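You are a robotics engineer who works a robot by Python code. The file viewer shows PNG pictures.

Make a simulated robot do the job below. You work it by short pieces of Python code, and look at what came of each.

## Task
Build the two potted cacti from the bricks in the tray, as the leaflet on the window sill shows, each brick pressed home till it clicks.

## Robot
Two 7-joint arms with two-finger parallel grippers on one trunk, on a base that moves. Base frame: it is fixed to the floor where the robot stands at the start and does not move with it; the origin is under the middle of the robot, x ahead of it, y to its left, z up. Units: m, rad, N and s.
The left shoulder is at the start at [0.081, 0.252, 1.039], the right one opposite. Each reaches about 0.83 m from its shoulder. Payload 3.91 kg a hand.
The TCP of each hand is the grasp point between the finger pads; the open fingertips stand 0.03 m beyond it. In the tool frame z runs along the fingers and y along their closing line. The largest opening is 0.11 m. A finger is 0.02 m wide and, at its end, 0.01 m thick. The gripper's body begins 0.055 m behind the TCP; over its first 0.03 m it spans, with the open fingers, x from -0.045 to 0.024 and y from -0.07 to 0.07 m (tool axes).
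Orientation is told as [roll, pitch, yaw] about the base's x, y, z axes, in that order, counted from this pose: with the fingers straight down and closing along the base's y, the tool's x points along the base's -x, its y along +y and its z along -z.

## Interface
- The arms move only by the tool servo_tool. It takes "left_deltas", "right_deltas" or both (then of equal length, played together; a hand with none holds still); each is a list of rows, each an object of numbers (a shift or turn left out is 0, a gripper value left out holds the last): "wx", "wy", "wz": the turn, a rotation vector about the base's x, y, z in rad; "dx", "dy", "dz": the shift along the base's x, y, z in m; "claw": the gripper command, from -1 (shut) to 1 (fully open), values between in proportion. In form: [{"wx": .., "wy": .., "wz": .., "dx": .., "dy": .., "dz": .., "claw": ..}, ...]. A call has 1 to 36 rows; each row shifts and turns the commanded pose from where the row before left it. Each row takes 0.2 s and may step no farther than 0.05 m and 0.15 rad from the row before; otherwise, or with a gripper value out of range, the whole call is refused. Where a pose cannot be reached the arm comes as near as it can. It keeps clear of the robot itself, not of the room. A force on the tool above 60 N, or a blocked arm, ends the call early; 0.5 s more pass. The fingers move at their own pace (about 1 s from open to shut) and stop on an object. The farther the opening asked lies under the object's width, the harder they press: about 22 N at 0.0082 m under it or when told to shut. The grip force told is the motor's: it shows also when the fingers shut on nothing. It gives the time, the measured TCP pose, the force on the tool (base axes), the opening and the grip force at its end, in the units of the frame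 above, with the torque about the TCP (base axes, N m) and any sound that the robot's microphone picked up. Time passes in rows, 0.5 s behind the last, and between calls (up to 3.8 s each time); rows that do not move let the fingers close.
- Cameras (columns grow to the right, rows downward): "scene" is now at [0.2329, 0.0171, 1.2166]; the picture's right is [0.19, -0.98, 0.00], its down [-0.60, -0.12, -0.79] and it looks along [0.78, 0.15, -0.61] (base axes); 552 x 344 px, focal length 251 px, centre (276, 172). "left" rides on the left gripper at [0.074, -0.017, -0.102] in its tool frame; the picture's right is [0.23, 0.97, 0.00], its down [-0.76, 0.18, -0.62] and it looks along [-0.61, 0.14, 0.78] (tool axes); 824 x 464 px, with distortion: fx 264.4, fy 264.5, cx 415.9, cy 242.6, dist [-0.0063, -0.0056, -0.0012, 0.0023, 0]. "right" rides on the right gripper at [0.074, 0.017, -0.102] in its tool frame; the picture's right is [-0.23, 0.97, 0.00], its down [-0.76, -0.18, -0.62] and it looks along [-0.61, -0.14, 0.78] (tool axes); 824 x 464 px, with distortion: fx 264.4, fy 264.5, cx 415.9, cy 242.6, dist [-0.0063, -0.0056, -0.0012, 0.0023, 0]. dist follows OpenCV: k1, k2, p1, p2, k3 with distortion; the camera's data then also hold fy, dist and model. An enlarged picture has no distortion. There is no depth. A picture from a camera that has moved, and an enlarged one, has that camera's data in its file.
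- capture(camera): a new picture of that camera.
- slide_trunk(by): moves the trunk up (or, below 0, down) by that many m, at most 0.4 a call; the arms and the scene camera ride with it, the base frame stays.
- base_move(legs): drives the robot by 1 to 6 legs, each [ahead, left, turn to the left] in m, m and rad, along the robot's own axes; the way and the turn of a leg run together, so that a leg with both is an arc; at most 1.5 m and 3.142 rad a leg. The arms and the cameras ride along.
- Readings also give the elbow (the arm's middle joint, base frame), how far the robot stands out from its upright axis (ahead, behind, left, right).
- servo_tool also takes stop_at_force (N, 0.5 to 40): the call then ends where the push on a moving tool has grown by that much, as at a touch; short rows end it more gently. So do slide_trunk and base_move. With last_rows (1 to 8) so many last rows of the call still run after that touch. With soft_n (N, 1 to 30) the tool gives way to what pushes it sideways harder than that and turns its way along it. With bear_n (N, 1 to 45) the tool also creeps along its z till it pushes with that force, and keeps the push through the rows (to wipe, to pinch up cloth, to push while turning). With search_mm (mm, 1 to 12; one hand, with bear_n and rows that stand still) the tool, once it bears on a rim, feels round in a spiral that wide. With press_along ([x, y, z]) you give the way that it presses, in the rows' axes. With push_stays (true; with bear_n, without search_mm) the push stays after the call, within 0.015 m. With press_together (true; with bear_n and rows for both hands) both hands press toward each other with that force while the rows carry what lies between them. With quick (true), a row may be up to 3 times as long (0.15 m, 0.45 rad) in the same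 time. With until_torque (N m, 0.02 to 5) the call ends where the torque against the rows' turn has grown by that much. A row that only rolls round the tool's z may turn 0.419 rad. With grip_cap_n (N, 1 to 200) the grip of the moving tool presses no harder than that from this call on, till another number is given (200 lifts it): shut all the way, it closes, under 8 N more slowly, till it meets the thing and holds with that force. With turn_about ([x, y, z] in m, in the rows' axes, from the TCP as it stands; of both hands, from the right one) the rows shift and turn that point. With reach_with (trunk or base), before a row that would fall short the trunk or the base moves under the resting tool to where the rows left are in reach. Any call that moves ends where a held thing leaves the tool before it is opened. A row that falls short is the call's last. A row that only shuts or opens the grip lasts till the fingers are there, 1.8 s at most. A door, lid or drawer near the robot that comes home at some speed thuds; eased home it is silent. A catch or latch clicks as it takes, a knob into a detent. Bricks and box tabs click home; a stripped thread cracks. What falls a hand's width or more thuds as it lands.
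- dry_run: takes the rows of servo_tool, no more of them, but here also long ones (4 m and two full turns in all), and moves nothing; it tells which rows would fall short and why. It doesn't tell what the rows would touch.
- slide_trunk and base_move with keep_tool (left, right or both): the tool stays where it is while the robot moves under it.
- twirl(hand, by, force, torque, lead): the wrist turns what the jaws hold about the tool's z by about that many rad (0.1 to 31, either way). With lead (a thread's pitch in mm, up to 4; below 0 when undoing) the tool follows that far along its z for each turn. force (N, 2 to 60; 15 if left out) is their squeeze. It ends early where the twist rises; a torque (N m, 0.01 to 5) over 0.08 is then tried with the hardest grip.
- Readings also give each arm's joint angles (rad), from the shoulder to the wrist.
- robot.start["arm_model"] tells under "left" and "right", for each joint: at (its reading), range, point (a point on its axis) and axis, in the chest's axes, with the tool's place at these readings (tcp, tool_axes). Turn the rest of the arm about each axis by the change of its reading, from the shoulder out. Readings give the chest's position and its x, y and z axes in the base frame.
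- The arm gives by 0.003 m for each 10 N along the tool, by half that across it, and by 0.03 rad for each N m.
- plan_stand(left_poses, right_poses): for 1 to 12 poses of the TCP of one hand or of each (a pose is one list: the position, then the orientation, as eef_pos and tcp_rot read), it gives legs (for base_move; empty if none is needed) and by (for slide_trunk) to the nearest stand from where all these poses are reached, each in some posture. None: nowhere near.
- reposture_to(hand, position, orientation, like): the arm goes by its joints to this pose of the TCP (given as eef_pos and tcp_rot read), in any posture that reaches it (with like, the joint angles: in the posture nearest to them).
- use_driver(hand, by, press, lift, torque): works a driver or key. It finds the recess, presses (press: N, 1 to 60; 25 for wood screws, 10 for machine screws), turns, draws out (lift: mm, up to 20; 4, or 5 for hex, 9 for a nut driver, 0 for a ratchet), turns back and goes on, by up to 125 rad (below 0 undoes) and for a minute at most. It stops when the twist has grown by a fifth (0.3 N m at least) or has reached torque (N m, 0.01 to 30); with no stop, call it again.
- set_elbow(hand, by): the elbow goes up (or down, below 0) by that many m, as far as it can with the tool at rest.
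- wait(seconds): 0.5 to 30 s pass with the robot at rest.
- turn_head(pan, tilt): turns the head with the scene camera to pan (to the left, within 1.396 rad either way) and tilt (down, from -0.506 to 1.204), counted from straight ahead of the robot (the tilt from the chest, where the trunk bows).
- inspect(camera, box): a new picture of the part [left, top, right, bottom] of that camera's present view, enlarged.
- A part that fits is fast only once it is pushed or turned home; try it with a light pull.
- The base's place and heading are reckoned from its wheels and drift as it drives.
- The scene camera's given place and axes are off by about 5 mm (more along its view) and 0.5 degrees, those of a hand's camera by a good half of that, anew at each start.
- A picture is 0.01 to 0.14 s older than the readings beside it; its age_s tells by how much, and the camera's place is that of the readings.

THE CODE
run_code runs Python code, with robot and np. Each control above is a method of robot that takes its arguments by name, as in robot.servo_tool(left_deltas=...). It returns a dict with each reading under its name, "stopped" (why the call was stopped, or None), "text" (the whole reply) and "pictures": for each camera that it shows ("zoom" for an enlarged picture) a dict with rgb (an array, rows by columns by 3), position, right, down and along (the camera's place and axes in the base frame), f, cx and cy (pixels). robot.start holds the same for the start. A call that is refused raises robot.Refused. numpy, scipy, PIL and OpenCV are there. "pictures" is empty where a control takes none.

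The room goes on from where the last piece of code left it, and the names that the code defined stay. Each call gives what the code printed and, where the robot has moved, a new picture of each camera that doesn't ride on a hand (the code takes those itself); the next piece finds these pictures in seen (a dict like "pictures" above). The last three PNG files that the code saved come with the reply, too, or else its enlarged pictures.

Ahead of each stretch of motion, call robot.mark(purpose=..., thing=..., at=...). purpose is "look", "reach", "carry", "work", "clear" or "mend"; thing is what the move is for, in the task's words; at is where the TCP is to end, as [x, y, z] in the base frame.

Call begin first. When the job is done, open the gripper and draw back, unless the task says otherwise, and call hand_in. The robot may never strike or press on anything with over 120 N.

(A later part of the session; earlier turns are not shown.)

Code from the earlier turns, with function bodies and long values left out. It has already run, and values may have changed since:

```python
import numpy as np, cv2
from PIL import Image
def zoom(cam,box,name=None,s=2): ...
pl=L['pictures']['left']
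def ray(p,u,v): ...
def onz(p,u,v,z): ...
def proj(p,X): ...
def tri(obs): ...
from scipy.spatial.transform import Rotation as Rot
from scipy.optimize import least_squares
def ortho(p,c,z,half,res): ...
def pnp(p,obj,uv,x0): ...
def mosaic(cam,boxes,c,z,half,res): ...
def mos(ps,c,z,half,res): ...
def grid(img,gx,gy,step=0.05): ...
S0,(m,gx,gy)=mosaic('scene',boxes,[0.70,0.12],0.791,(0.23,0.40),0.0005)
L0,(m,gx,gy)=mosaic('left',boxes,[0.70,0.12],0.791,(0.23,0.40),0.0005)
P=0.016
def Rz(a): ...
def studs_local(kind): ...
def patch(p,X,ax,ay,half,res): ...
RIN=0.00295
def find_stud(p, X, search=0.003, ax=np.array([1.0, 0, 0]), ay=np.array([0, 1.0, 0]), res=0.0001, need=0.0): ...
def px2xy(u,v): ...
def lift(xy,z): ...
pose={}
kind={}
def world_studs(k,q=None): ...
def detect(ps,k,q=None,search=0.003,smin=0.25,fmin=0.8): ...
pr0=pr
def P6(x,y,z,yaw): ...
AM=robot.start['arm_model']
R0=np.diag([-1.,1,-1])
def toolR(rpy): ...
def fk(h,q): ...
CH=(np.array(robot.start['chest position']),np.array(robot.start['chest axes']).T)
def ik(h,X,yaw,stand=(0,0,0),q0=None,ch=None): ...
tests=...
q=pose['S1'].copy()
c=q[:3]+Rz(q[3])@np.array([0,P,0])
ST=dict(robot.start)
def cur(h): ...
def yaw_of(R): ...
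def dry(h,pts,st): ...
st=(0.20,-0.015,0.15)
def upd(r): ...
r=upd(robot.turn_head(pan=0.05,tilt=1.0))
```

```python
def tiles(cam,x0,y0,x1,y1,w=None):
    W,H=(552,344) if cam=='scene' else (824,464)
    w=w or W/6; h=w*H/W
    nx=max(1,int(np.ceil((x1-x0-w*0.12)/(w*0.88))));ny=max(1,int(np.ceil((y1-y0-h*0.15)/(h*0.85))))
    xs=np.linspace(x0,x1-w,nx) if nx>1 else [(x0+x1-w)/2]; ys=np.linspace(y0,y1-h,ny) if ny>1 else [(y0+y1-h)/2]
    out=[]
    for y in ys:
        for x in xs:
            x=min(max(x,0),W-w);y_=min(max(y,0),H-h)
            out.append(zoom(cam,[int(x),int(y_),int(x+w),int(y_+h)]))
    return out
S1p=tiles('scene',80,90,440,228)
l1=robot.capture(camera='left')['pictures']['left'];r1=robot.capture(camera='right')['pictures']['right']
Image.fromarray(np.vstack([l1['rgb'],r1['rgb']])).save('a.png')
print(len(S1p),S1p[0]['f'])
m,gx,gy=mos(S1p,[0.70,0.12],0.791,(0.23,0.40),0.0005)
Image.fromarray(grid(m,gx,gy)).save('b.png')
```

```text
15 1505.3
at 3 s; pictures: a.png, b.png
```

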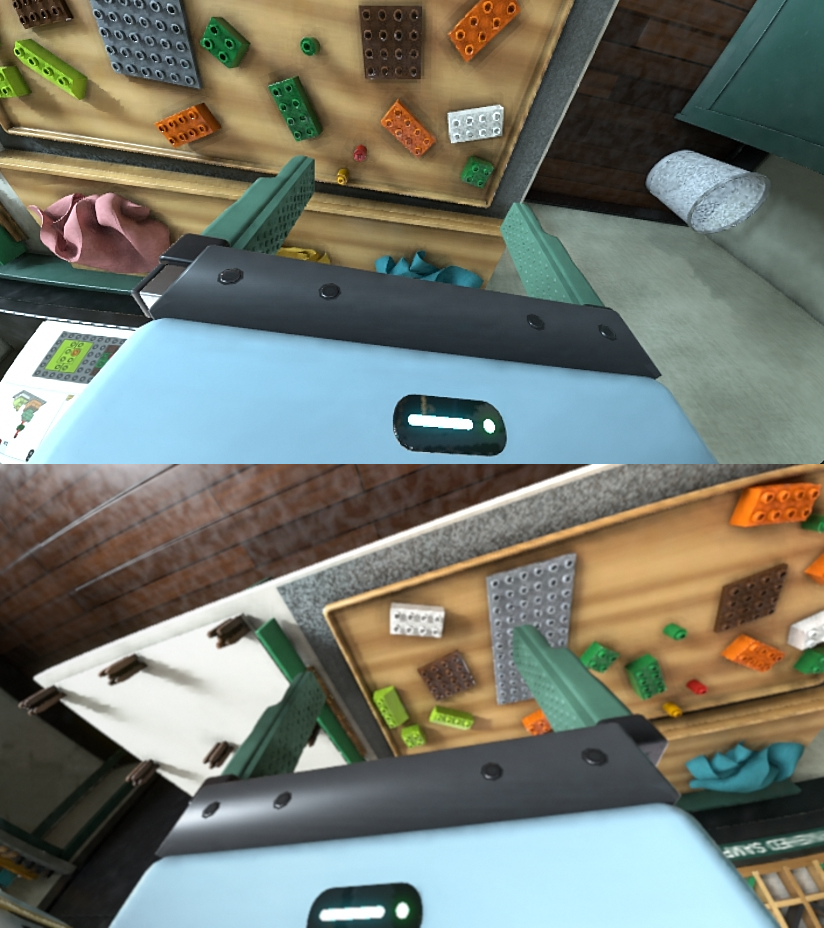

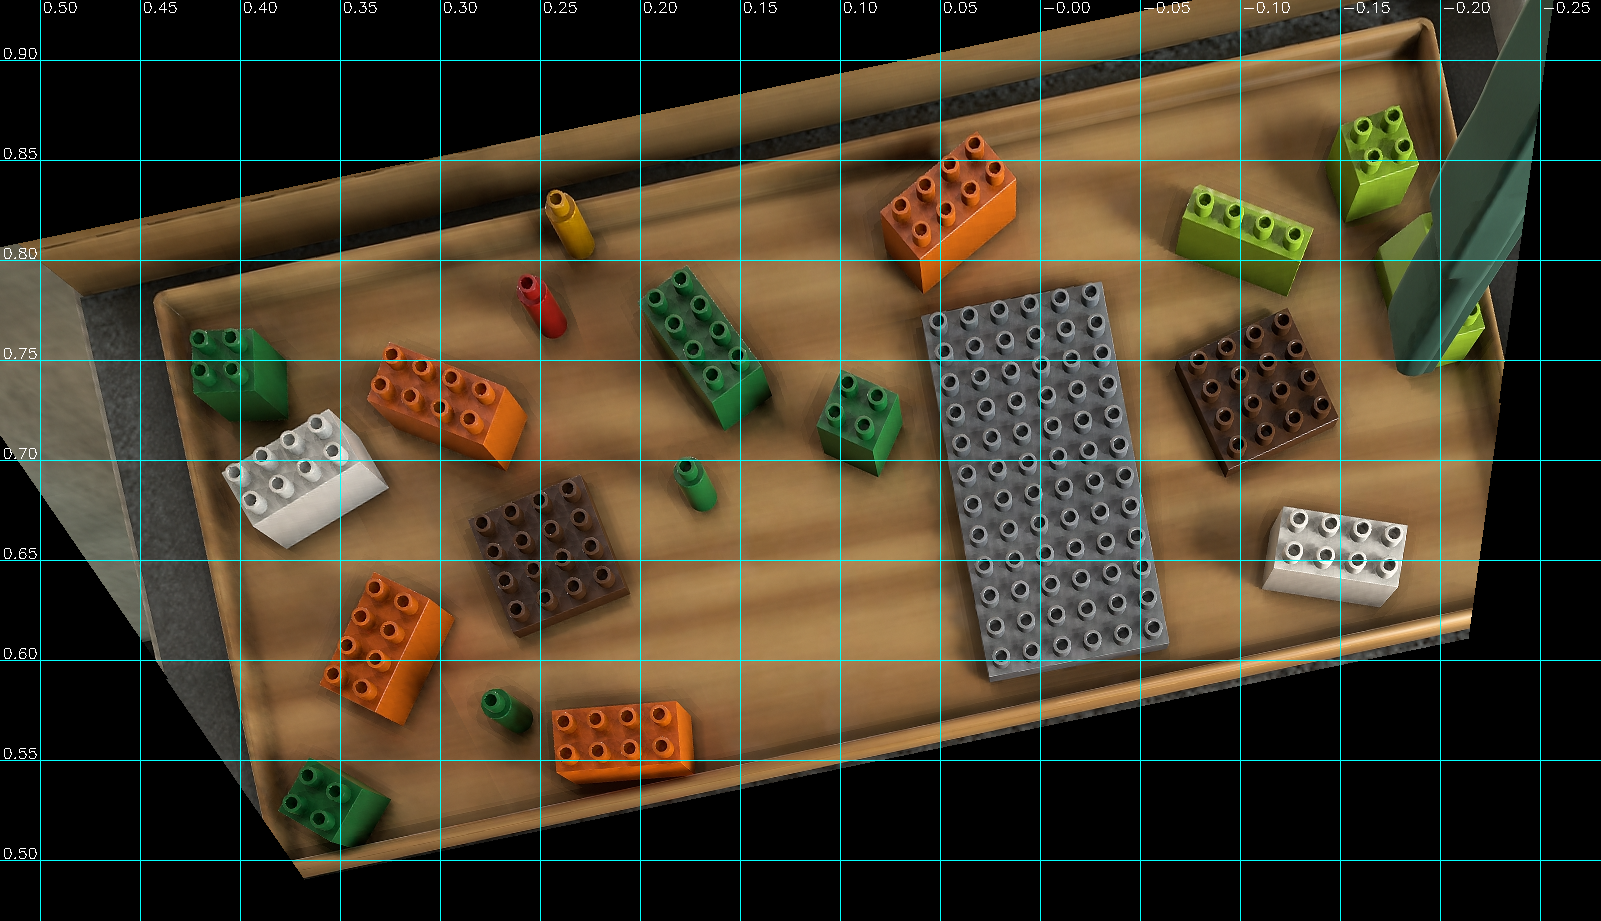

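```python
import time
L1p=tiles('left',0,0,530,195); R1p=tiles('right',365,15,824,290)
def camR(p):
    M=np.stack([p['right'],p['down'],p['along']],1);U,_,Vt=np.linalg.svd(M);return U@Vt
def withpose(p,t,R):
    q=dict(p);q['position']=np.array(t);q['right'],q['down'],q['along']=R[:,0],R[:,1],R[:,2];return q
def nrm(p,uv): return (np.asarray(uv)-[p['cx'],p['cy']])/p['f']
def score_map(p,X,search,res=0.00025):
    h,w=p['rgb'].shape[:2]
    if (X-p['position'])@p['along']<0.02: return None
    c=proj(p,X)
    if not(10<c[0]<w-10 and 10<c[1]<h-10): return None
    o,g,uv=patch(p,X,np.array([1.,0,0]),np.array([0,1.,0]),search+0.0042,res)
    I=np.log(o.astype(np.float32).max(2)*0.5+o.astype(np.float32).mean(2)*0.5+15)
    n=int(round(search/res));N=len(g)//2
    ii,jj=np.meshgrid(np.arange(-n,n+1)+N,np.arange(-n,n+1)+N,indexing='ij');ii=ii.astype(np.float32);jj=jj.astype(np.float32);sc=0
    for a in np.arange(16)*2*np.pi/16:
        d=0
        for r_,s_ in((RIN+0.0007,1),(RIN-0.0007,-1)):
            d=d+s_*cv2.remap(I,jj+np.float32(r_/res*np.sin(a)),ii+np.float32(r_/res*np.cos(a)),cv2.INTER_LINEAR)
        sc=sc+np.sign(d)*np.sqrt(np.abs(d))
    return sc/16
def coarse(ps,pts,search=0.012,res=0.00025):
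    T=0
    for X in pts:
        for p in ps:
            s=score_map(p,X,search,res)
            if s is not None: T=T+np.clip(s,0,None)**2
    if np.isscalar(T): return np.zeros(3)
    T=cv2.GaussianBlur(T,(0,0),2);i,j=np.unravel_index(T.argmax(),T.shape);n=T.shape[0]//2
    return np.array([(i-n)*res,(j-n)*res,0])
def det_pts(ps,pts,search,smin=0.22,fmin=0.75):
    out=[]
    for i,X in enumerate(pts):
        best=None
        for p in ps:
            f=find_stud(p,X,search)
            if f and f[2]>smin and f[3]>=fmin and (best is None or f[2]>best[0]): best=(f[2],nrm(p,f[1]),f[0],p['f'])
        if best: out.append((i,best[1],best[2],best[0]))
    return out
def pn(t,R,X):
    Y=(X-t)@R;return Y[:,:2]/Y[:,2:3]
def fitcam(t0,R0_,X,xy,pt=0.01,pr=0.02,sig=1e-4):
    dep=np.linalg.norm(X-t0,axis=1)[:,None]
    def f(q): return np.r_[((pn(t0+q[:3],Rot.from_rotvec(q[3:]).as_matrix()@R0_,X)-xy)*dep/sig).ravel(),q[:3]/pt,q[3:]/pr]
    r=least_squares(f,np.zeros(6),loss='cauchy',f_scale=3,x_scale=1e-3)
    return t0+r.x[:3],Rot.from_rotvec(r.x[3:]).as_matrix()@R0_,np.linalg.norm(r.fun[:-6].reshape(-1,2),axis=1)*sig
def register(ps,keys,t=None,R=None,csearch=0.012):
    t=ps[0]['position'].copy() if t is None else t;R=camR(ps[0]) if R is None else R
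    ids=[(k,i) for k in keys for i in range(len(studs_local(kind[k])))];pts=np.vstack([world_studs(k) for k in keys])
    sel=np.array([kind[k]!='base' or i%7==0 for k,i in ids])
    d=coarse([withpose(p,t,R) for p in ps],pts[sel],csearch);t=t-d
    for search,sig in((0.0035,5e-4),(0.002,2e-4)):
        D=det_pts([withpose(p,t,R) for p in ps],pts,search)
        t,R,e=fitcam(t,R,pts[[a[0] for a in D]],np.array([a[1] for a in D]),sig=sig)
    print('coarse',d,'n',len(D),'med err mm',np.median(e)*1e3,'max',e.max()*1e3)
    return dict(obs=[(ids[a[0]],a[1]) for a in D],t=t,R=R,tg=ps[0]['position'].copy(),Rg=camR(ps[0]))
t0=time.time()
VIEWS=[]
for cam_,ps,stn in(('scene',S0,0),('left',L0,0),('scene',S1p,1),('left',L1p,1),('right',R1p,1)):
    v=register(ps,list(pose));v.update(cam=cam_,stand=stn);VIEWS.append(v)
    print(cam_,stn,np.round(v['t']-v['tg'],4),np.round(Rot.from_matrix(v['R']@v['Rg'].T).as_rotvec(),4),time.time()-t0)
```

```text
coarse [0.00025 0.      0.     ] n 188 med err mm 0.26468888412007957 max 0.815954749595998
scene 0 [ 0.0002 -0.0006 -0.0002] [0.0005 0.0002 0.0004] 3.968398094177246
coarse [-0.00425  0.005    0.     ] n 154 med err mm 0.31606085053257693 max 1.2159754849978044
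left 0 [ 0.0036 -0.0061 -0.003 ] [ 0.0009 -0.0058  0.0062] 8.16908073425293
coarse [-0.00025  0.0035   0.     ] n 184 med err mm 0.32399978931290124 max 0.8948936677001852
scene 1 [ 0.0001 -0.002  -0.0002] [ 0.0001  0.0005 -0.0047] 13.156871318817139
coarse [-0.0035   0.00625  0.     ] n 114 med err mm 0.48337001387854633 max 2.9647439167740757
left 1 [ 0.0031 -0.0085 -0.0006] [ 0.0048 -0.0013  0.004 ] 16.888638734817505
coarse [-0.002  0.007  0.   ] n 92 med err mm 0.549979071511337 max 2.335707075891724
right 1 [ 0.0043 -0.0102 -0.004 ] [ 0.0103  0.0013 -0.0009] 21.900289297103882
at 3 s; pictures: 105_zoom.png, 106_zoom.png, 107_zoom.png
```

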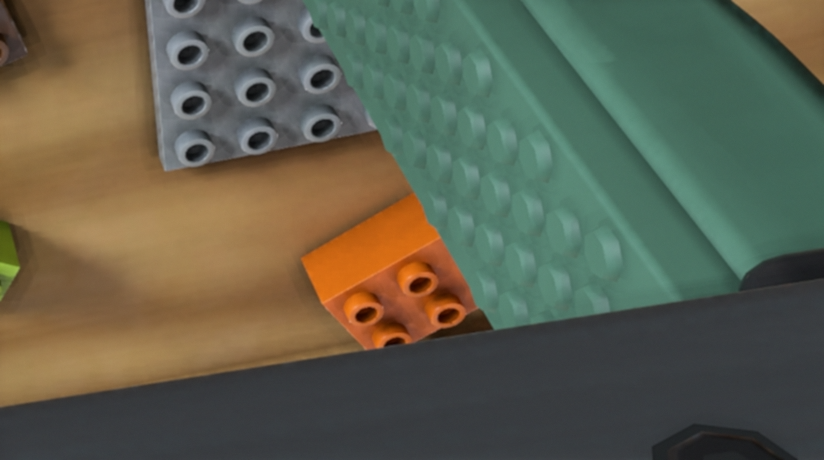

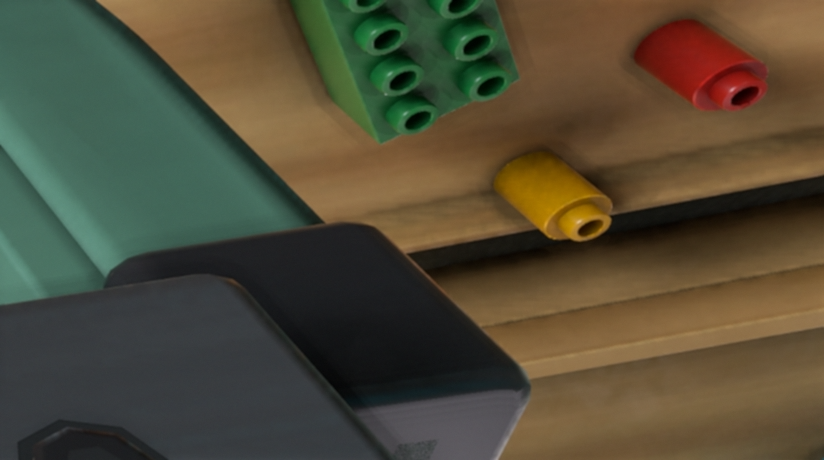

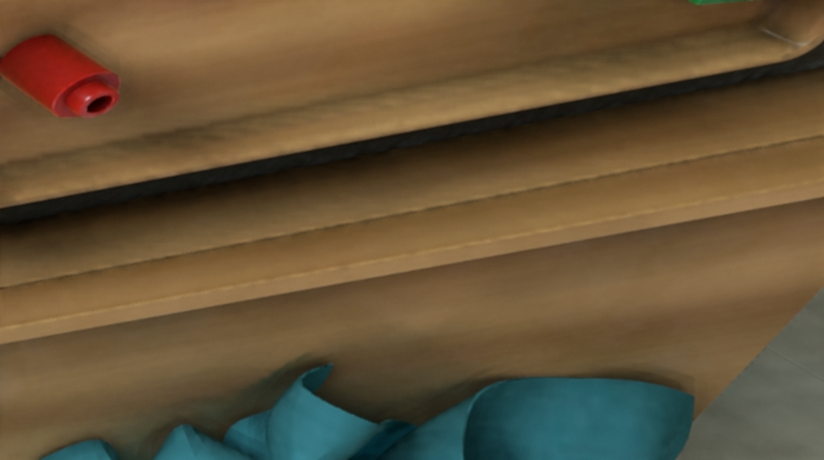

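```python
from scipy.sparse import lil_matrix
CAMS=['scene','left','right']
OFF={c:np.zeros(6) for c in CAMS};STAND0=np.zeros(6)
ZC={'2x4':0.7897,'2x2':0.7897,'1x1':0.7897,'slope':0.7897,'4x4':0.777,'base':0.777}
def apply_off(tg,Rg,o): return tg+Rg@o[:3],Rg@Rot.from_rotvec(o[3:]).as_matrix()
EXTRA=[]  # (cam, point in given-camera frame, normalised xy, sigma m)
def bundle(views,verbose=True,sigv=(0.0003,0.0006)):
    global STAND0
    keys=sorted({k for v in views for (k,i),_ in v['obs']});kz=list(ZC)
    x0=np.r_[np.concatenate([OFF[c] for c in CAMS]),STAND0,[ZC[z] for z in kz],np.concatenate([pose[k][[0,1,3]] for k in keys]),np.concatenate([v.get('n',np.zeros(6)) for v in views])]
    iz=24;io=iz+len(kz);iv=io+3*len(keys)
    pre=[]
    for v in views:
        ki=np.array([keys.index(k) for (k,i),_ in v['obs']]);L=np.array([studs_local(kind[k])[i] for (k,i),_ in v['obs']]);zi=np.array([kz.index(kind[k]) for (k,i),_ in v['obs']]);xy=np.array([a for _,a in v['obs']])
        pre.append((ki,L,zi,xy))
    def vp(x,j):
        v=views[j];c=CAMS.index(v['cam']);t,R=apply_off(v['tg'],v['Rg'],x[6*c:6*c+6]+x[iv+6*j:iv+6*j+6])
        if v['stand']==0:
            Rs=Rot.from_rotvec(x[21:24]).as_matrix();t=Rs@t+x[18:21];R=Rs@R
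        return t,R
    def f(x,parts=False):
        O=x[io:iv].reshape(-1,3);out=[]
        for j,(ki,L,zi,xy) in enumerate(pre):
            o=O[ki];c,s=np.cos(o[:,2]),np.sin(o[:,2])
            X=np.stack([o[:,0]+c*L[:,0]-s*L[:,1],o[:,1]+s*L[:,0]+c*L[:,1],x[iz+zi]],1)
            t,R=vp(x,j);dep=((X-t)@R[:,2])[:,None]
            e=((pn(t,R,X)-xy)*dep/1e-4);n=np.linalg.norm(e,axis=1,keepdims=True)+1e-9
            out.append((e*np.sqrt(4*np.log1p(n*n/4))/n).ravel() if not parts else n.ravel()*0.1)
        if parts: return out
        for cam_,Y,xy,sg in EXTRA:
            c=CAMS.index(cam_);o=x[6*c:6*c+6];Z=(Y-o[:3])@Rot.from_rotvec(o[3:]).as_matrix();out.append((Z[:2]/Z[2]-xy)*Z[2]/sg)
        pr=np.r_[x[0:3]/.005,x[3:6]/.009,x[6:9]/.003,x[9:12]/.005,x[12:15]/.003,x[15:18]/.005,x[18:20]/.005,x[20]/.001,x[21:23]/.001,x[23]/.01]
        return np.concatenate(out+[pr,(x[iv:].reshape(-1,6)/np.repeat(sigv,3)).ravel()])
    r=least_squares(f,x0,x_scale=1e-3,method='lm',diff_step=None,max_nfev=20000);x=r.x
    sd=np.sqrt(np.diag(np.linalg.pinv(r.jac.T@r.jac)))
    for c in range(3): OFF[CAMS[c]]=x[6*c:6*c+6].copy()
    STAND0=x[18:24].copy()
    for i,z in enumerate(kz): ZC[z]=x[iz+i]
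    for i,k in enumerate(keys): o=x[io+3*i:io+3*i+3];pose[k]=np.array([o[0],o[1],ZC[kind[k]],o[2]])
    for j,v in enumerate(views): v['n']=x[iv+6*j:iv+6*j+6].copy();v['t'],v['R']=vp(x,j)
    if verbose:
        for c in range(3): print(CAMS[c],np.round(OFF[CAMS[c]]*1e3,2),'+-',np.round(sd[6*c:6*c+6]*1e3,2))
        print('stand0',np.round(STAND0*1e3,2));print({k:round(z,5) for k,z in ZC.items()},np.round(sd[iz]*1e3,2))
        for v,e in zip(views,f(x,True)): print(v['cam'],len(e),'med %.3f max %.2f'%(np.median(e),e.max()),np.round(v['n']*1e3,2))
t0=time.time();bundle(VIEWS);print(time.time()-t0)
for k in pose: print(k,np.round(pose[k],4))
```

```text
code16:36: RuntimeWarning: invalid value encountered in sqrt
  sd=np.sqrt(np.diag(np.linalg.pinv(r.jac.T@r.jac)))
scene [-3.53 -3.18 -1.92 -0.11 -1.77  5.61] +- [1.91 1.33 1.36 0.53 1.46 1.76]
left [-1.79  4.34 -0.25 -3.32  3.6   0.93] +- [1.91 1.29 1.42 0.57 1.35 1.85]
right [ 2.83  1.89  2.19 -2.9  -3.63  2.11] +- [1.83 1.55 1.34 0.72 1.53 1.81]
stand0 [ 2.23 -0.93 -0.44 -1.06 -0.18  3.77]
{'2x4': np.float64(0.79409), '2x2': np.float64(0.79411), '1x1': np.float64(0.79406), 'slope': np.float64(0.79411), '4x4': np.float64(0.78125), 'base': np.float64(0.78125)} 1.41
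scene 188 med 0.039 max 0.16 [ 0.08 -0.1  -0.25 -0.1  -0.35 -0.13]
left 154 med 0.035 max 0.09 [ 0.07 -0.05  0.3  -0.4  -0.52  0.02]
scene 184 med 0.025 max 0.10 [-0.09  0.09  0.24  0.1   0.34  0.15]
left 114 med 0.039 max 0.10 [-0.09  0.09 -0.3   0.35  0.57 -0.  ]
right 92 med 0.038 max 7.47 [ 0.03  0.02  0.02 -0.04 -0.05  0.03]
1.706160545349121
O1 [ 0.565   0.2193  0.7941 -1.4985]
O2 [ 0.6139  0.3419  0.7941 -0.4547]
O3 [ 0.7394  0.3099  0.7941 -1.9461]
O4 [ 0.8374  0.0502  0.7941 -0.8819]
W1 [ 0.7024  0.3841  0.7941 -1.0416]
W2 [ 0.6587 -0.1469  0.7941 -1.7302]
G8 [ 0.7684  0.1764  0.7941 -2.5075]
Ga [ 0.534   0.3698  0.7941 -3.6743]
Gb [ 0.7567  0.4182  0.7941 -3.1123]
Gc [ 0.7293  0.0967  0.7941 -3.5654]
Li [ 0.8608 -0.1672  0.7941 -2.8165]
B1 [ 0.6658  0.2617  0.7813 -2.7674]
B2 [ 0.749  -0.1098  0.7813 -2.7096]
S1 [ 0.8284 -0.1035  0.7941  1.1957]
S2 [ 0.7949 -0.1963  0.7941 -2.8744]
Rg1 [0.5822 0.2803 0.7941 0.    ]
Rg2 [0.6988 0.1821 0.7941 0.    ]
Rr [0.7909 0.2613 0.7941 0.    ]
Ry [0.8328 0.2465 0.7941 0.    ]
base [ 7.0260e-01  1.0000e-03  7.8130e-01 -2.9599e+00]
at 3 s; pictures: none, as the robot has not moved
```

```python
def toolcam(h,p):
    t,R=cur(h);return R.T@(p['position']-t),R.T@camR(p)
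for h,p in(('left',l1),('right',r1)): print(h,toolcam(h,p))
ST0=robot.start
for h,p in(('left',pl),('right',pr0)):
    t,R=np.array(ST0[h+'_eef_pos']),toolR(ST0[h+'_tcp_rot']);print(h,R.T@(p['position']-t))
def corr(p,cam):
    t,R=apply_off(p['position'],camR(p),OFF[cam]);return withpose(p,t,R)
def zoom_at(cam,X,w=None,pic=None):
    p=pic or robot.capture(camera=cam)['pictures'][cam];W,H=(552,344) if cam=='scene' else (824,464)
    w=w or W/6;h=w*H/W;u,v=proj(corr(p,cam),X)
    x=min(max(u-w/2,0),W-w);y=min(max(v-h/2,0),H-h)
    return zoom(cam,[int(x),int(y),int(x+w),int(y+h)])
FT={};ims={}
for h in('left','right'):
    t,R=cur(h);row=[]
    for s in(-1,1):
        z=zoom_at(h,t+R@[0,s*0.055,0.028]);FT[h,s]=z
        im=z['rgb'].copy()
        pts=proj(corr(z,h),t+np.array([[.01,s*.0549,.01],[.01,s*.0549,.03],[-.01,s*.0549,.03],[-.01,s*.0549,.01]])@R.T)
        for a in pts: cv2.circle(im,tuple(int(round(b)) for b in a),3,(255,0,0),-1)
        row.append(im);print(h,s,np.round(pts[1:3],1).tolist())
    Image.fromarray(np.hstack(row)).save(h+'.png')
```

```text
left (array([ 0.07211755, -0.01725638, -0.10254524]), array([[ 0.22689455, -0.76088223, -0.60792853],
       [ 0.97391706,  0.17861122,  0.13994139],
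       [ 0.00210394, -0.6238239 ,  0.7815621 ]]))
right (array([ 0.07446311,  0.01641633, -0.1023    ]), array([[-2.25596570e-01, -7.61920140e-01, -6.07111101e-01],
       [ 9.74220348e-01, -1.77042135e-01, -1.39824160e-01],
       [-9.49402005e-04, -6.23003839e-01,  7.82218202e-01]]))
left [ 0.07341433 -0.01762301 -0.10349114]
right [ 0.07471861  0.01612549 -0.10115077]
left -1 [[427.1, 118.9], [425.4, 323.8]]
left 1 [[453.7, 135.6], [365.2, 302.9]]
right -1 [[377.6, 134.2], [466.7, 298.8]]
right 1 [[406.5, 118.5], [407.8, 320.2]]
at 3 s; pictures: left.png, right.png
```

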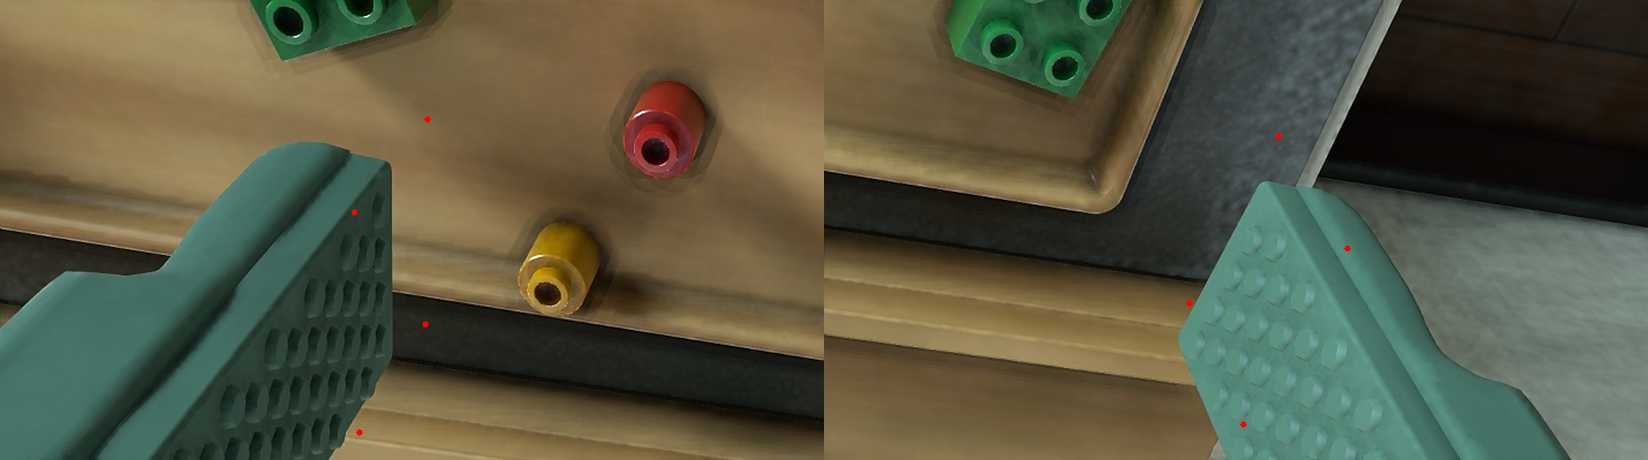

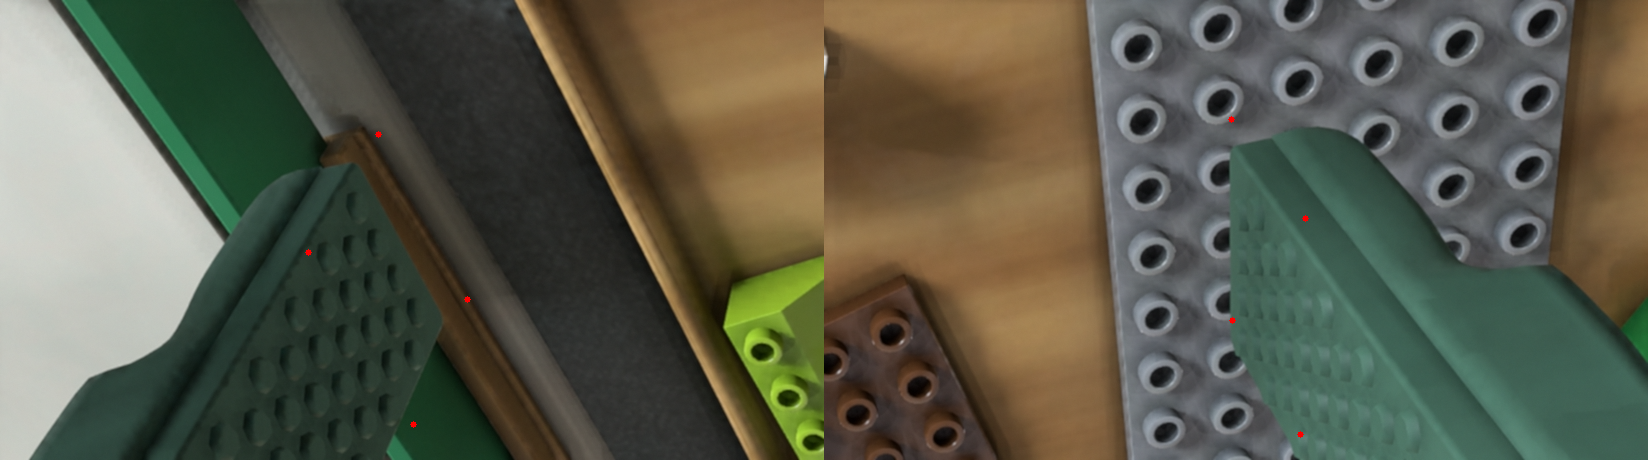

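```python
tips={('left',-1):[(391.5,161),(392.5,363)],('left',1):[(439,181),(354,343)],('right',-1):[(357,162),(444,324)],('right',1):[(407,148),(408,346)]}
# nominal mounts (mirror images of each other)
RL=np.array([[ 0.2269,-0.7613,-0.6075],[0.9739,0.1778,0.1405],[0.0010,-0.6234,0.7819]])
tt=[];RR=[]
Mi=np.diag([1,-1,1.]);Fx=np.diag([-1,1,1.])
for h,p,s_ in(('left',l1,ST),('right',r1,ST),('left',pl,ST0),('right',pr0,ST0)):
    t,R=np.array(s_[h+'_eef_pos']),toolR(s_[h+'_tcp_rot']);Rc=R.T@camR(p)
    RR.append(Rc if h=='left' else Mi@Rc@Fx)
print(np.round(np.array([Rot.from_matrix(a@RR[0].T).as_rotvec() for a in RR]),4))
RL=Rot.from_matrix(np.array(RR)).mean().as_matrix()
NOM={'left':(np.array([0.0738,-0.0170,-0.1022]),RL),'right':(np.array([0.0738,0.0170,-0.1022]),Mi@RL@Fx)}
EXTRA.clear()
for (h,s),uv in tips.items():
    for x,a in zip((0.01,-0.01),uv):
        X=np.array([x,s*0.0549,0.03]);EXTRA.append((h,NOM[h][1].T@(X-NOM[h][0]),nrm(FT[h,s],a),0.0003))
bundle(VIEWS,sigv=(0.0006,0.0006))
for cam_,Y,xy,sg in EXTRA:
    o=OFF[cam_];Z=(Y-o[:3])@Rot.from_rotvec(o[3:]).as_matrix();print(cam_,np.round((Z[:2]/Z[2]-xy)*Z[2]*1e3,2))
for k in pose: print(k,np.round(pose[k],4))
```

```text
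[[ 0.      0.      0.    ]
 [-0.0009  0.0013  0.0013]
 [-0.0016  0.0042  0.    ]
 [-0.0021 -0.0008  0.0004]]
scene [-4.3  -0.16  0.79 -0.2  -2.49  4.69] +- [0.68 0.58 0.62 0.53 0.91 1.04]
left [-0.52  1.55  2.8  -3.23  4.26 -0.06] +- [0.19 0.18 0.36 0.57 0.83 1.06]
right [ 3.21 -1.45  4.58 -2.89 -2.91  1.11] +- [0.22 0.19 0.36 0.72 1.02 1.07]
stand0 [ 1.48 -1.12 -0.35 -0.83 -0.3   3.72]
{'2x4': np.float64(0.79012), '2x2': np.float64(0.79013), '1x1': np.float64(0.79009), 'slope': np.float64(0.79014), '4x4': np.float64(0.77728), 'base': np.float64(0.77728)} 0.47
scene 188 med 0.039 max 0.15 [ 0.01  0.06 -0.4  -0.2  -0.45 -0.1 ]
left 154 med 0.034 max 0.09 [-0.03  0.09  0.48 -0.33 -0.6  -0.04]
scene 184 med 0.025 max 0.10 [-0.06 -0.06  0.41  0.2   0.44  0.12]
left 114 med 0.039 max 0.10 [-0.12 -0.25 -0.78  0.33  0.64  0.11]
right 92 med 0.038 max 7.46 [ 0.29  0.22  0.2  -0.06 -0.05  0.14]
left [ 0.08 -0.01]
left [0.09 0.25]
left [ 0.12 -0.31]
left [-0.26  0.12]
right [-0.2  -0.07]
right [0.32 0.27]
right [-0.09 -0.37]
right [-0.07  0.11]
O1 [ 0.5638  0.22    0.7901 -1.4974]
O2 [ 0.6126  0.3427  0.7901 -0.4536]
O3 [ 0.7381  0.3109  0.7901 -1.945 ]
O4 [ 0.8364  0.0513  0.7901 -0.8807]
W1 [ 0.701   0.3849  0.7901 -1.0404]
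W2 [ 0.6579 -0.1461  0.7901 -1.7291]
G8 [ 0.7673  0.1773  0.7901 -2.5064]
Ga [ 0.5327  0.3705  0.7901 -3.6731]
Gb [ 0.7553  0.4191  0.7901 -3.1112]
Gc [ 0.7282  0.0976  0.7901 -3.5642]
Li [ 0.86   -0.1662  0.7901 -2.8154]
B1 [ 0.6645  0.2625  0.7773 -2.7663]
B2 [ 0.7482 -0.1089  0.7773 -2.7084]
S1 [ 0.8276 -0.1024  0.7901  1.1969]
S2 [ 0.7941 -0.1953  0.7901 -2.8732]
Rg1 [0.5809 0.281  0.7901 0.    ]
Rg2 [0.6976 0.183  0.7901 0.    ]
Rr [0.7896 0.2622 0.7901 0.    ]
Ry [0.8316 0.2475 0.7901 0.    ]
base [ 7.0160e-01  1.8000e-03  7.7730e-01 -2.9588e+00]
at 3 s; pictures: none, as the robot has not moved
```

```python
def TC(h): return apply_off(*NOM[h],OFF[h])
def tool_from_cam(h,t,R):
    a,A=TC(h);Rt=R@A.T;return t-Rt@a,Rt
def claw(w): return float(np.clip(w/0.055-1,-1,1))
EST={}   # best estimate of each TCP pose
for v in VIEWS[-2:]: EST[v['cam']]=tool_from_cam(v['cam'],v['t'],v['R'])
YAW={'left':0.154,'right':0.154}
def smooth(x): x=np.clip(x,0,1);return x*x*(3-2*x)
def plan(h,way,Rt=None,yaw=None,turn=(0,1),grip=None,grip_at=0.0,vmax=0.042,wmax=0.135,rc=0.03,nmin=2):
    """rows along a polyline with rounded corners; the turn is spread over the fraction 'turn' of the way"""
    p0,Rs=EST[h];pts=[p0]+[np.array(w,float) for w in way];C=[pts[0]]
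    for i in range(1,len(pts)-1):
        a,b,c=pts[i-1],pts[i],pts[i+1];la,lc=np.linalg.norm(a-b),np.linalg.norm(c-b)
        A=b+(a-b)/la*min(rc,la*0.5);B=b+(c-b)/lc*min(rc*1.5,lc*0.5)
        C+=[(1-s)**2*A+2*s*(1-s)*b+s*s*B for s in np.linspace(0,1,9)]
    C.append(pts[-1]);C=np.array(C);s=np.r_[0,np.cumsum(np.linalg.norm(np.diff(C,axis=0),axis=1))]+np.arange(len(C))*1e-9;L=s[-1]
    if Rt is None: Rt=Rs if yaw is None else Rz(yaw)@R0
    w=Rot.from_matrix(Rt@Rs.T).as_rotvec()
    f=np.linspace(0,1,401);X=np.stack([np.interp(f*L,s,C[:,k]) for k in range(3)],1)
    g=np.clip((f-turn[0])/(turn[1]-turn[0]),0,1);g=0.5*g+0.5*smooth(g)
    cost=np.maximum(np.linalg.norm(np.diff(X,axis=0),axis=1)/vmax,np.diff(g)*np.linalg.norm(w)/wmax)+1e-9;T=np.r_[0,np.cumsum(cost)]
    n=max(nmin,int(np.ceil(T[-1]+2)));prof=np.minimum(1,np.minimum((np.arange(n)+1)/2.5,(n-np.arange(n))/3.0))
    while T[-1]/prof.sum()*prof.max()>1: n+=1;prof=np.minimum(1,np.minimum((np.arange(n)+1)/2.5,(n-np.arange(n))/3.0))
    tt=np.r_[0,np.cumsum(prof)]/prof.sum()*T[-1];ff=np.interp(tt,T,f)
    Xs=np.stack([np.interp(ff,f,X[:,k]) for k in range(3)],1);gs=np.interp(ff,f,g);rows=[]
    for i in range(n):
        d=Xs[i+1]-Xs[i];ww=w*(gs[i+1]-gs[i]);r=dict(dx=float(d[0]),dy=float(d[1]),dz=float(d[2]),wx=float(ww[0]),wy=float(ww[1]),wz=float(ww[2]))
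        if grip is not None and ff[i+1]>=grip_at: r['claw']=claw(grip)
        rows.append(r)
    return rows
def brief(r,hs):
    out=['t=%.1f'%r['clock'],'stopped=%s'%r['stopped']]
    for h in hs: out.append('%s pos %s rot %s F %s T %s w %s g %s'%(h,r[h+'_eef_pos'],r[h+'_tcp_rot'],r[h+'_contact_force'],r[h+'_ft_torque'],r[h+'_width'],r[h+'_grasp_force']))
    known=('clock','left_','right_','trunk travel','robot x','stands out','chest ','head pan')
    out+=[l for l in r['text'].split('\n') if not l.startswith(known)]
    print(' | '.join(out))
def go(left=None,right=None,**kw):
    hs=[h for h,x in(('left',left),('right',right)) if x];R_={'left':left,'right':right}
    n=max(len(R_[h]) for h in hs);a={}
    for h in hs: a[h+'_deltas']=list(R_[h])+[dict(dx=0.0)]*(n-len(R_[h]))
    r=upd(robot.servo_tool(**a,**kw));brief(r,hs)
    for h in hs:
        p,R=EST[h]
        for x in R_[h]:
            p=p+[x.get('dx',0),x.get('dy',0),x.get('dz',0)];R=Rot.from_rotvec([x.get('wx',0),x.get('wy',0),x.get('wz',0)]).as_matrix()@R
        if r['stopped'] or 'bear_n' in kw or np.linalg.norm(p-cur(h)[0])>0.004: p,R=cur(h)
        EST[h]=(p,R)
    return r
def check(left=None,right=None):
    for h,x in(('left',left),('right',right)):
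        if x: print(h,len(x),robot.dry_run(**{h+'_deltas':x})['text'])
def near(a,ref,per=np.pi): return a+per*np.round((ref-a)/per)
SH=0.0046
ZF=ZC['2x4']-SH-0.0192
k='W2';psi=near(pose[k][3]+np.pi/2,0);print(psi,ZF)
tgt=np.r_[pose[k][:2],ZF+0.03+0.05]
rows=plan('right',[tgt],yaw=psi,grip=0.078)
check(right=rows)
robot.mark(purpose='reach',thing='white 2x4 brick',at=[float(a) for a in np.r_[pose[k][:2],ZF+0.038]])
r=go(right=rows)
p=robot.capture(camera='right')['pictures']['right'];Image.fromarray(p['rgb']).save('a.png')
```

```text
-0.1582726630367901 0.7663167375361455
right 6 every row is in reach
t=4.9 | stopped=None | right pos [0.6566, -0.1476, 0.8471] rot [0.003, -0.001, -0.155] F [-0.6, 0.4, -1.3] T [0.01, 0.04, -0.02] w 0.0782 g 0.0 | right joints allow a turn about the tool's z of: [4.538, -1.396]
at 5 s; pictures: scene, a.png
```

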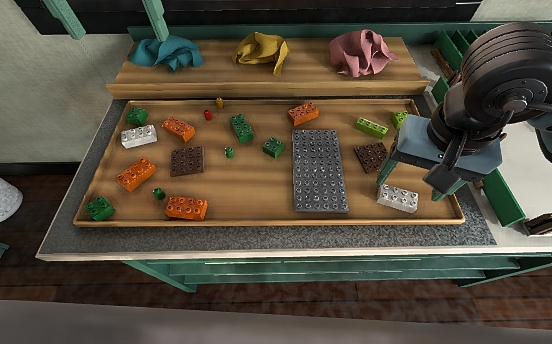

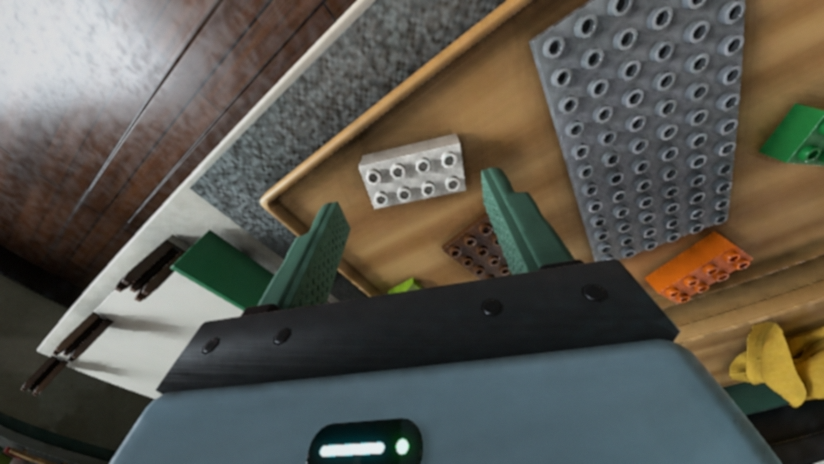

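```python
def cover(cam,pts,w=None,pic=None,pose_=None,maxn=6):
    p=pic or robot.capture(camera=cam)['pictures'][cam];W,H=(552,344) if cam=='scene' else (824,464)
    pc=corr(p,cam) if pose_ is None else withpose(p,*pose_)
    w=w or W/3.2;h=w*H/W
    pts=np.array(pts);pts=pts[(pts-pc['position'])@pc['along']>0.03]
    q=dict(pc);q.pop('dist',None);uv=proj(q,pts);uv=uv[(uv[:,0]>5)&(uv[:,0]<W-5)&(uv[:,1]>5)&(uv[:,1]<(H-5 if cam=='scene' else 300))]
    out=[];m=min(16,w*0.08)
    while len(uv) and len(out)<maxn:
        best=None
        for x in np.linspace(0,W-w,30):
            for y in np.linspace(0,H-h,30):
                ins=(uv[:,0]>x+(m if x>0 else 0))&(uv[:,0]<x+w-(m if x<W-w else 0))&(uv[:,1]>y+(m if y>0 else 0))&(uv[:,1]<y+h-m)
                if ins.any():
                    sc=ins.sum()-1e-3*np.linalg.norm(uv[ins].mean(0)-[x+w/2,y+h/2])
                    if best is None or sc>best[0]: best=(sc,x,y,ins)
        if best is None: break
        out.append(zoom(cam,[int(best[1]),int(best[2]),int(best[1]+w),int(best[2]+h)]));uv=uv[~best[3]]
    return out
def look(h,keys,keep=True):
    ps=cover(h,np.vstack([world_studs(k) for k in keys]))
    t,R=apply_off(ps[0]['position'],camR(ps[0]),OFF[h])
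    v=register(ps,keys,t,R,csearch=0.004);v.update(cam=h,stand=1)
    if keep: VIEWS.append(v)
    p,Rt=tool_from_cam(h,v['t'],v['R'])
    print('tool by camera',np.round(p,4),np.round(Rot.from_matrix(Rt@R0).as_euler('xyz'),4),'minus expected mm',np.round((p-EST[h][0])*1e3,2),np.round(Rot.from_matrix(Rt@EST[h][1].T).as_rotvec()*1e3,1),'minus reading',np.round((p-cur(h)[0])*1e3,2))
    EST[h]=(p,Rt);return [withpose(x,v['t'],v['R']) for x in ps]
DIM={'2x4':(0.064,0.032,0.0192),'2x2':(0.032,0.032,0.0192),'4x4':(0.064,0.064,0.0064),'base':(0.192,0.096,0.0064),'slope':(0.064,0.032,0.0192),'1x1':(0.016,0.016,0.0192)}
def wire(p,k,q=None,s=2,im=None):
    q=pose[k] if q is None else q;a,b,c=DIM[kind[k]]
    im=cv2.resize(p['rgb'],None,fx=s,fy=s,interpolation=cv2.INTER_CUBIC) if im is None else im
    V=np.array([[x*a/2,y*b/2,-SH-z*c] for z in(0,1) for x,y in((1,1),(1,-1),(-1,-1),(-1,1))])@Rz(q[3]).T+q[:3]
    for u in proj(p,V)*s: cv2.drawMarker(im,(int(u[0]),int(u[1])),(255,0,0),cv2.MARKER_CROSS,9,1)
    return im
ps=look('right',['W2','base','B2'])
z=zoom_at('right',pose['W2'][:3]-[0,0,0.01],w=150);z=withpose(z,VIEWS[-1]['t'],VIEWS[-1]['R'])
Image.fromarray(wire(z,'W2')).save('a.png')
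```

```text
coarse [-0.00025  0.00075  0.     ] n 84 med err mm 0.0496876644583093 max 0.165836522982301
tool by camera [ 0.6574 -0.1473  0.8464] [ 0.001   0.0051 -0.1558] minus expected mm [-0.51 -1.14  0.06] [1.8 4.9 2.4] minus reading [ 0.79  0.35 -0.73]
at 5 s; pictures: a.png
```

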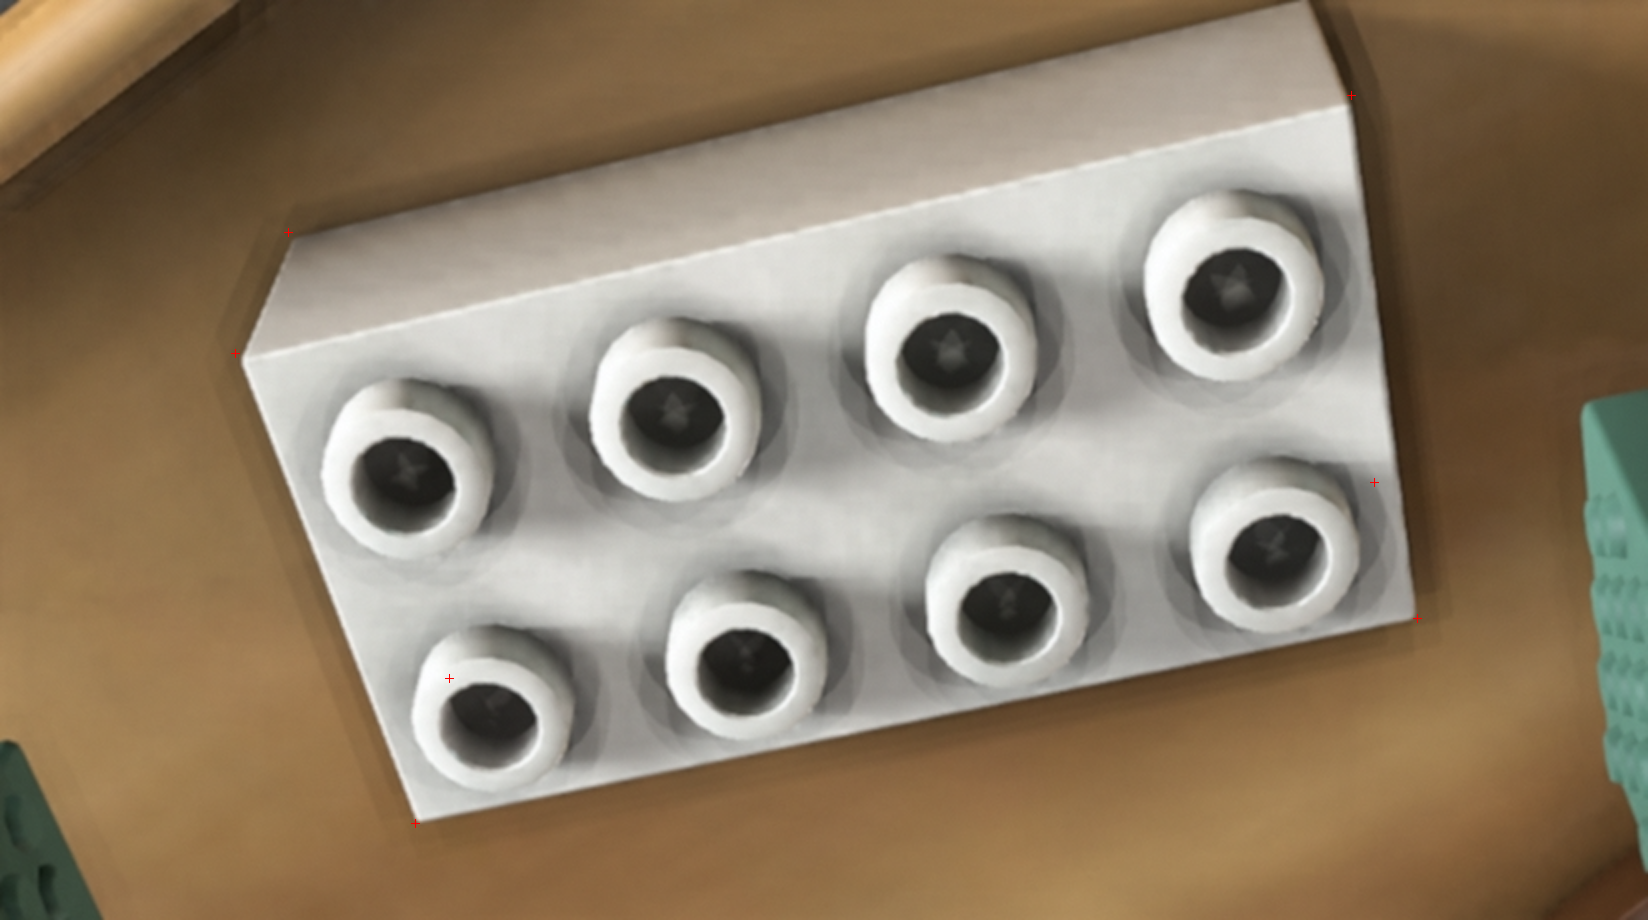

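```python
SH=0.0044
bundle(VIEWS,sigv=(0.0006,0.001));ZF=ZC['2x4']-SH-0.0192
v=VIEWS[-1];EST['right']=tool_from_cam('right',v['t'],v['R'])
def fl(a): return [round(float(x),4) for x in a]
HELD={}
def grasp(h,k,psi,name,tip=0.008,off=(0,0),way=(),mark=True):
    tgt=np.r_[pose[k][:2],ZF+0.03+tip]+Rz(psi)@R0@np.array([off[0],off[1],0])
    rows=plan(h,list(way)+[tgt],yaw=psi,turn=(0,0.6),vmax=0.025)+[dict(dx=0.0),dict(claw=-1.0)]
    if mark: robot.mark(purpose='reach',thing=name,at=fl(tgt))
    r=go(**{h:rows})
    p,R=EST[h];HELD[h]=dict(k=k,t=R.T@(pose[k][:3]-p)*[1,0,1],R=R.T@Rz(pose[k][3]))
    return r
r=grasp('right','W2',near(pose['W2'][3]+np.pi/2,0),'white 2x4 brick')
p=robot.capture(camera='right')['pictures']['right'];Image.fromarray(p['rgb']).save('a.png')
```

```text
scene [-4.73 -0.07  0.64 -0.19 -2.03  4.95] +- [0.66 0.56 0.6  0.8  1.1  1.18]
left [-0.42  1.56  2.78 -3.2   3.72  0.16] +- [0.21 0.2  0.35 0.81 0.99 1.15]
right [ 3.38 -0.95  4.74  0.59 -3.87 -0.06] +- [0.21 0.19 0.35 0.75 1.03 1.1 ]
stand0 [ 1.17 -0.58 -0.3  -0.59 -0.14  3.64]
{'2x4': np.float64(0.79015), '2x2': np.float64(0.79017), '1x1': np.float64(0.79013), 'slope': np.float64(0.79017), '4x4': np.float64(0.77733), 'base': np.float64(0.77732)} 0.42
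scene 188 med 0.040 max 0.15 [ 0.09  0.02 -0.38 -0.14 -0.35 -0.27]
left 154 med 0.035 max 0.09 [ 0.07  0.06  0.46 -0.43 -0.62 -0.07]
scene 184 med 0.026 max 0.10 [-0.15 -0.01  0.39  0.14  0.33  0.33]
left 114 med 0.038 max 0.10 [ 0.13 -0.22 -0.8   0.42  0.83  0.34]
right 92 med 0.045 max 7.45 [ 0.47 -0.37 -0.26 -2.99  0.5   1.61]
right 84 med 0.032 max 0.17 [-0.17  0.79  0.67  2.87 -0.65 -1.36]
t=6.9 | stopped=None | right pos [0.6602, -0.145, 0.8041] rot [0.003, -0.001, -0.157] F [0.3, 0.5, -1.0] T [0.04, -0.01, 0.01] w 0.063 g 22.2 | right joints allow a turn about the tool's z of: [4.538, -1.396]
at 7 s; pictures: scene, a.png
```

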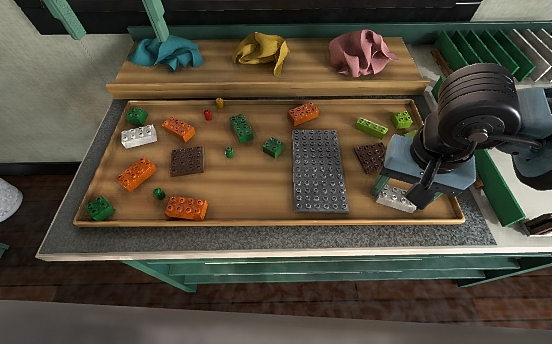

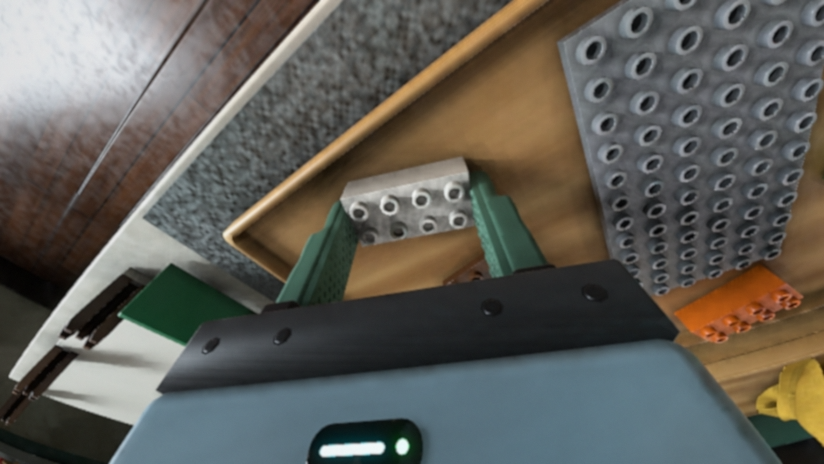

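```python
def held_meas(h,search=0.003,tilt=0.01,sz=0.001,show=None):
    H=HELD[h];k=H['k'];L=studs_local(kind[k]);a,A=TC(h)
    pic=robot.capture(camera=h)['pictures'][h]
    pts=L@H['R'].T+H['t']
    ps=[withpose(p,a,A) for p in cover(h,pts,w=200 if len(L)>4 else 140,pic=pic,pose_=(a,A))]
    t0_,Rr=H['t'].copy(),H['R'].copy()
    for s in(search,0.0012):
        D=det_pts(ps,L@H['R'].T+H['t'],s,smin=0.12,fmin=0.6);ii=[d[0] for d in D];xy=np.array([d[1] for d in D])
        def f(q): return np.r_[((pn(a,A,L[ii]@(Rot.from_rotvec(q[3:]).as_matrix()@Rr).T+t0_+q[:3])-xy)*0.13/6e-5).ravel(),q[:2]/0.005,q[2]/sz,q[3:5]/tilt,q[5]/0.05]
        r=least_squares(f,np.zeros(6),loss='cauchy',f_scale=3,x_scale=1e-3)
        H['t']=t0_+r.x[:3];H['R']=Rot.from_rotvec(r.x[3:]).as_matrix()@Rr
    e=np.linalg.norm(r.fun[:-6].reshape(-1,2),axis=1)*0.06
    print('held',k,'n',len(D),'err',np.round(e.max(),2),'t mm',np.round(H['t']*1e3,2),'rpy',np.round(Rot.from_matrix(R0@H['R']).as_euler('xyz'),4),'change',np.round(r.x*1e3,1))
    if show:
        im=ps[0]['rgb'].copy()
        for u in proj(ps[0],L@H['R'].T+H['t']): cv2.drawMarker(im,(int(u[0]),int(u[1])),(255,0,0),cv2.MARKER_CROSS,9,1)
        Image.fromarray(im).save(show)
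    return ps
ps=look('right',['base','O4'],keep=False)
held_meas('right',show='a.png')
HB=0.0192;HP=0.0064
TGT={'W2':(8.5,3.5,0,0),'W1':(8.5,1.5,0,0),'O4':(2.5,3.5,0,0),'O2':(2.5,1.5,0,0),
 'O1':(1.5,2.5,HB,1),'O3':(3.5,2.5,HB,1),'B2':(8.5,2.5,HB,0),'B1':(2.5,2.5,2*HB,0),
 'S1':(7.5,2.5,HB+HP,-1),'S2':(9.5,2.5,HB+HP,1),'Gc':(2.5,2.5,2*HB+HP,0),'Li':(8.5,2.5,2*HB+HP,0),
 'G8':(2.5,2.5,3*HB+HP,0),'Ry':(8,2,3*HB+HP,0),'Ga':(2.5,2.5,4*HB+HP,0),'Rg1':(1,2,4*HB+HP,0),'Rg2':(4,2,4*HB+HP,0),'Gb':(2.5,2.5,5*HB+HP,0),'Rr':(3,2,6*HB+HP,0)}
def seat(k):
    u,v,lv,q=TGT[k];b=pose['base']
    return np.r_[b[:3]+Rz(b[3])@np.array([(u-5.5)*P,(v-2.5)*P,lv+DIM[kind[k]][2]]),b[3]+q*np.pi/2]
PER={'2x4':np.pi,'2x2':np.pi/2,'4x4':np.pi/2,'slope':2*np.pi}
def tool_for(h,psi,up=0.0,level=True):
    H=HELD[h];k=H['k'];s=seat(k)
    if kind[k]=='1x1': Rt=Rz(psi)@R0
    else:
        yb=np.arctan2(*(Rz(psi)@R0@H['R'])[[1,0],0]);Rt=Rz(near(s[3],yb,PER[kind[k]]))@H['R'].T
        if not level: Rt=Rz(yaw_of(Rt))@R0
    return s[:3]+[0,0,up]-Rt@H['t'],Rt
def carry(h,psi,name,up=0.028,lift=None,via=(),turn=(0.2,0.95),do=True,other=None):
    p,Rt=tool_for(h,psi,up);p0=EST[h][0]
    lift=max(p[2]+0.005,p0[2]+0.045) if lift is None else lift
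    way=[np.r_[p0[:2],lift]]+list(via)+[p]
    rows=plan(h,way,Rt=Rt,turn=turn);a={h:rows}
    if other: a['left' if h=='right' else 'right']=other
    check(**a)
    if do:
        robot.mark(purpose='carry',thing=name,at=fl(tool_for(h,psi)[0]));return go(**a)
TH=near(pose['base'][3],0)
carry('right',TH-np.pi/2,'white 2x4 brick')
p=robot.capture(camera='right')['pictures']['right'];Image.fromarray(p['rgb']).save('b.png')
```

```text
coarse [-0.00125 -0.0015   0.     ] n 71 med err mm 0.10250737123519321 max 0.26431783604860354
tool by camera [ 0.6582 -0.1446  0.8041] [ 0.0031 -0.0036 -0.1573] minus expected mm [ 0.66  1.21 -0.43] [ 2.5 -4.   1.7] minus reading [-2.05  0.38  0.02]
held W2 n 8 err 0.17 t mm [ 0.38 -0.38 14.29] rpy [ 0.0064  0.0075 -1.5647] change [ 0.4 -0.4 -0.1 -7.6 -6.4 -6.1]
right 13 every row is in reach
t=10.0 | stopped=None | right pos [0.6586, -0.0213, 0.8378] rot [-0.01, 0.012, -1.398] F [0.0, 0.0, 0.2] T [-0.02, 0.02, -0.02] w 0.063 g 22.0 | right joints allow a turn about the tool's z of: [3.142, -2.793]
at 10 s; pictures: scene, a.png, b.png
```

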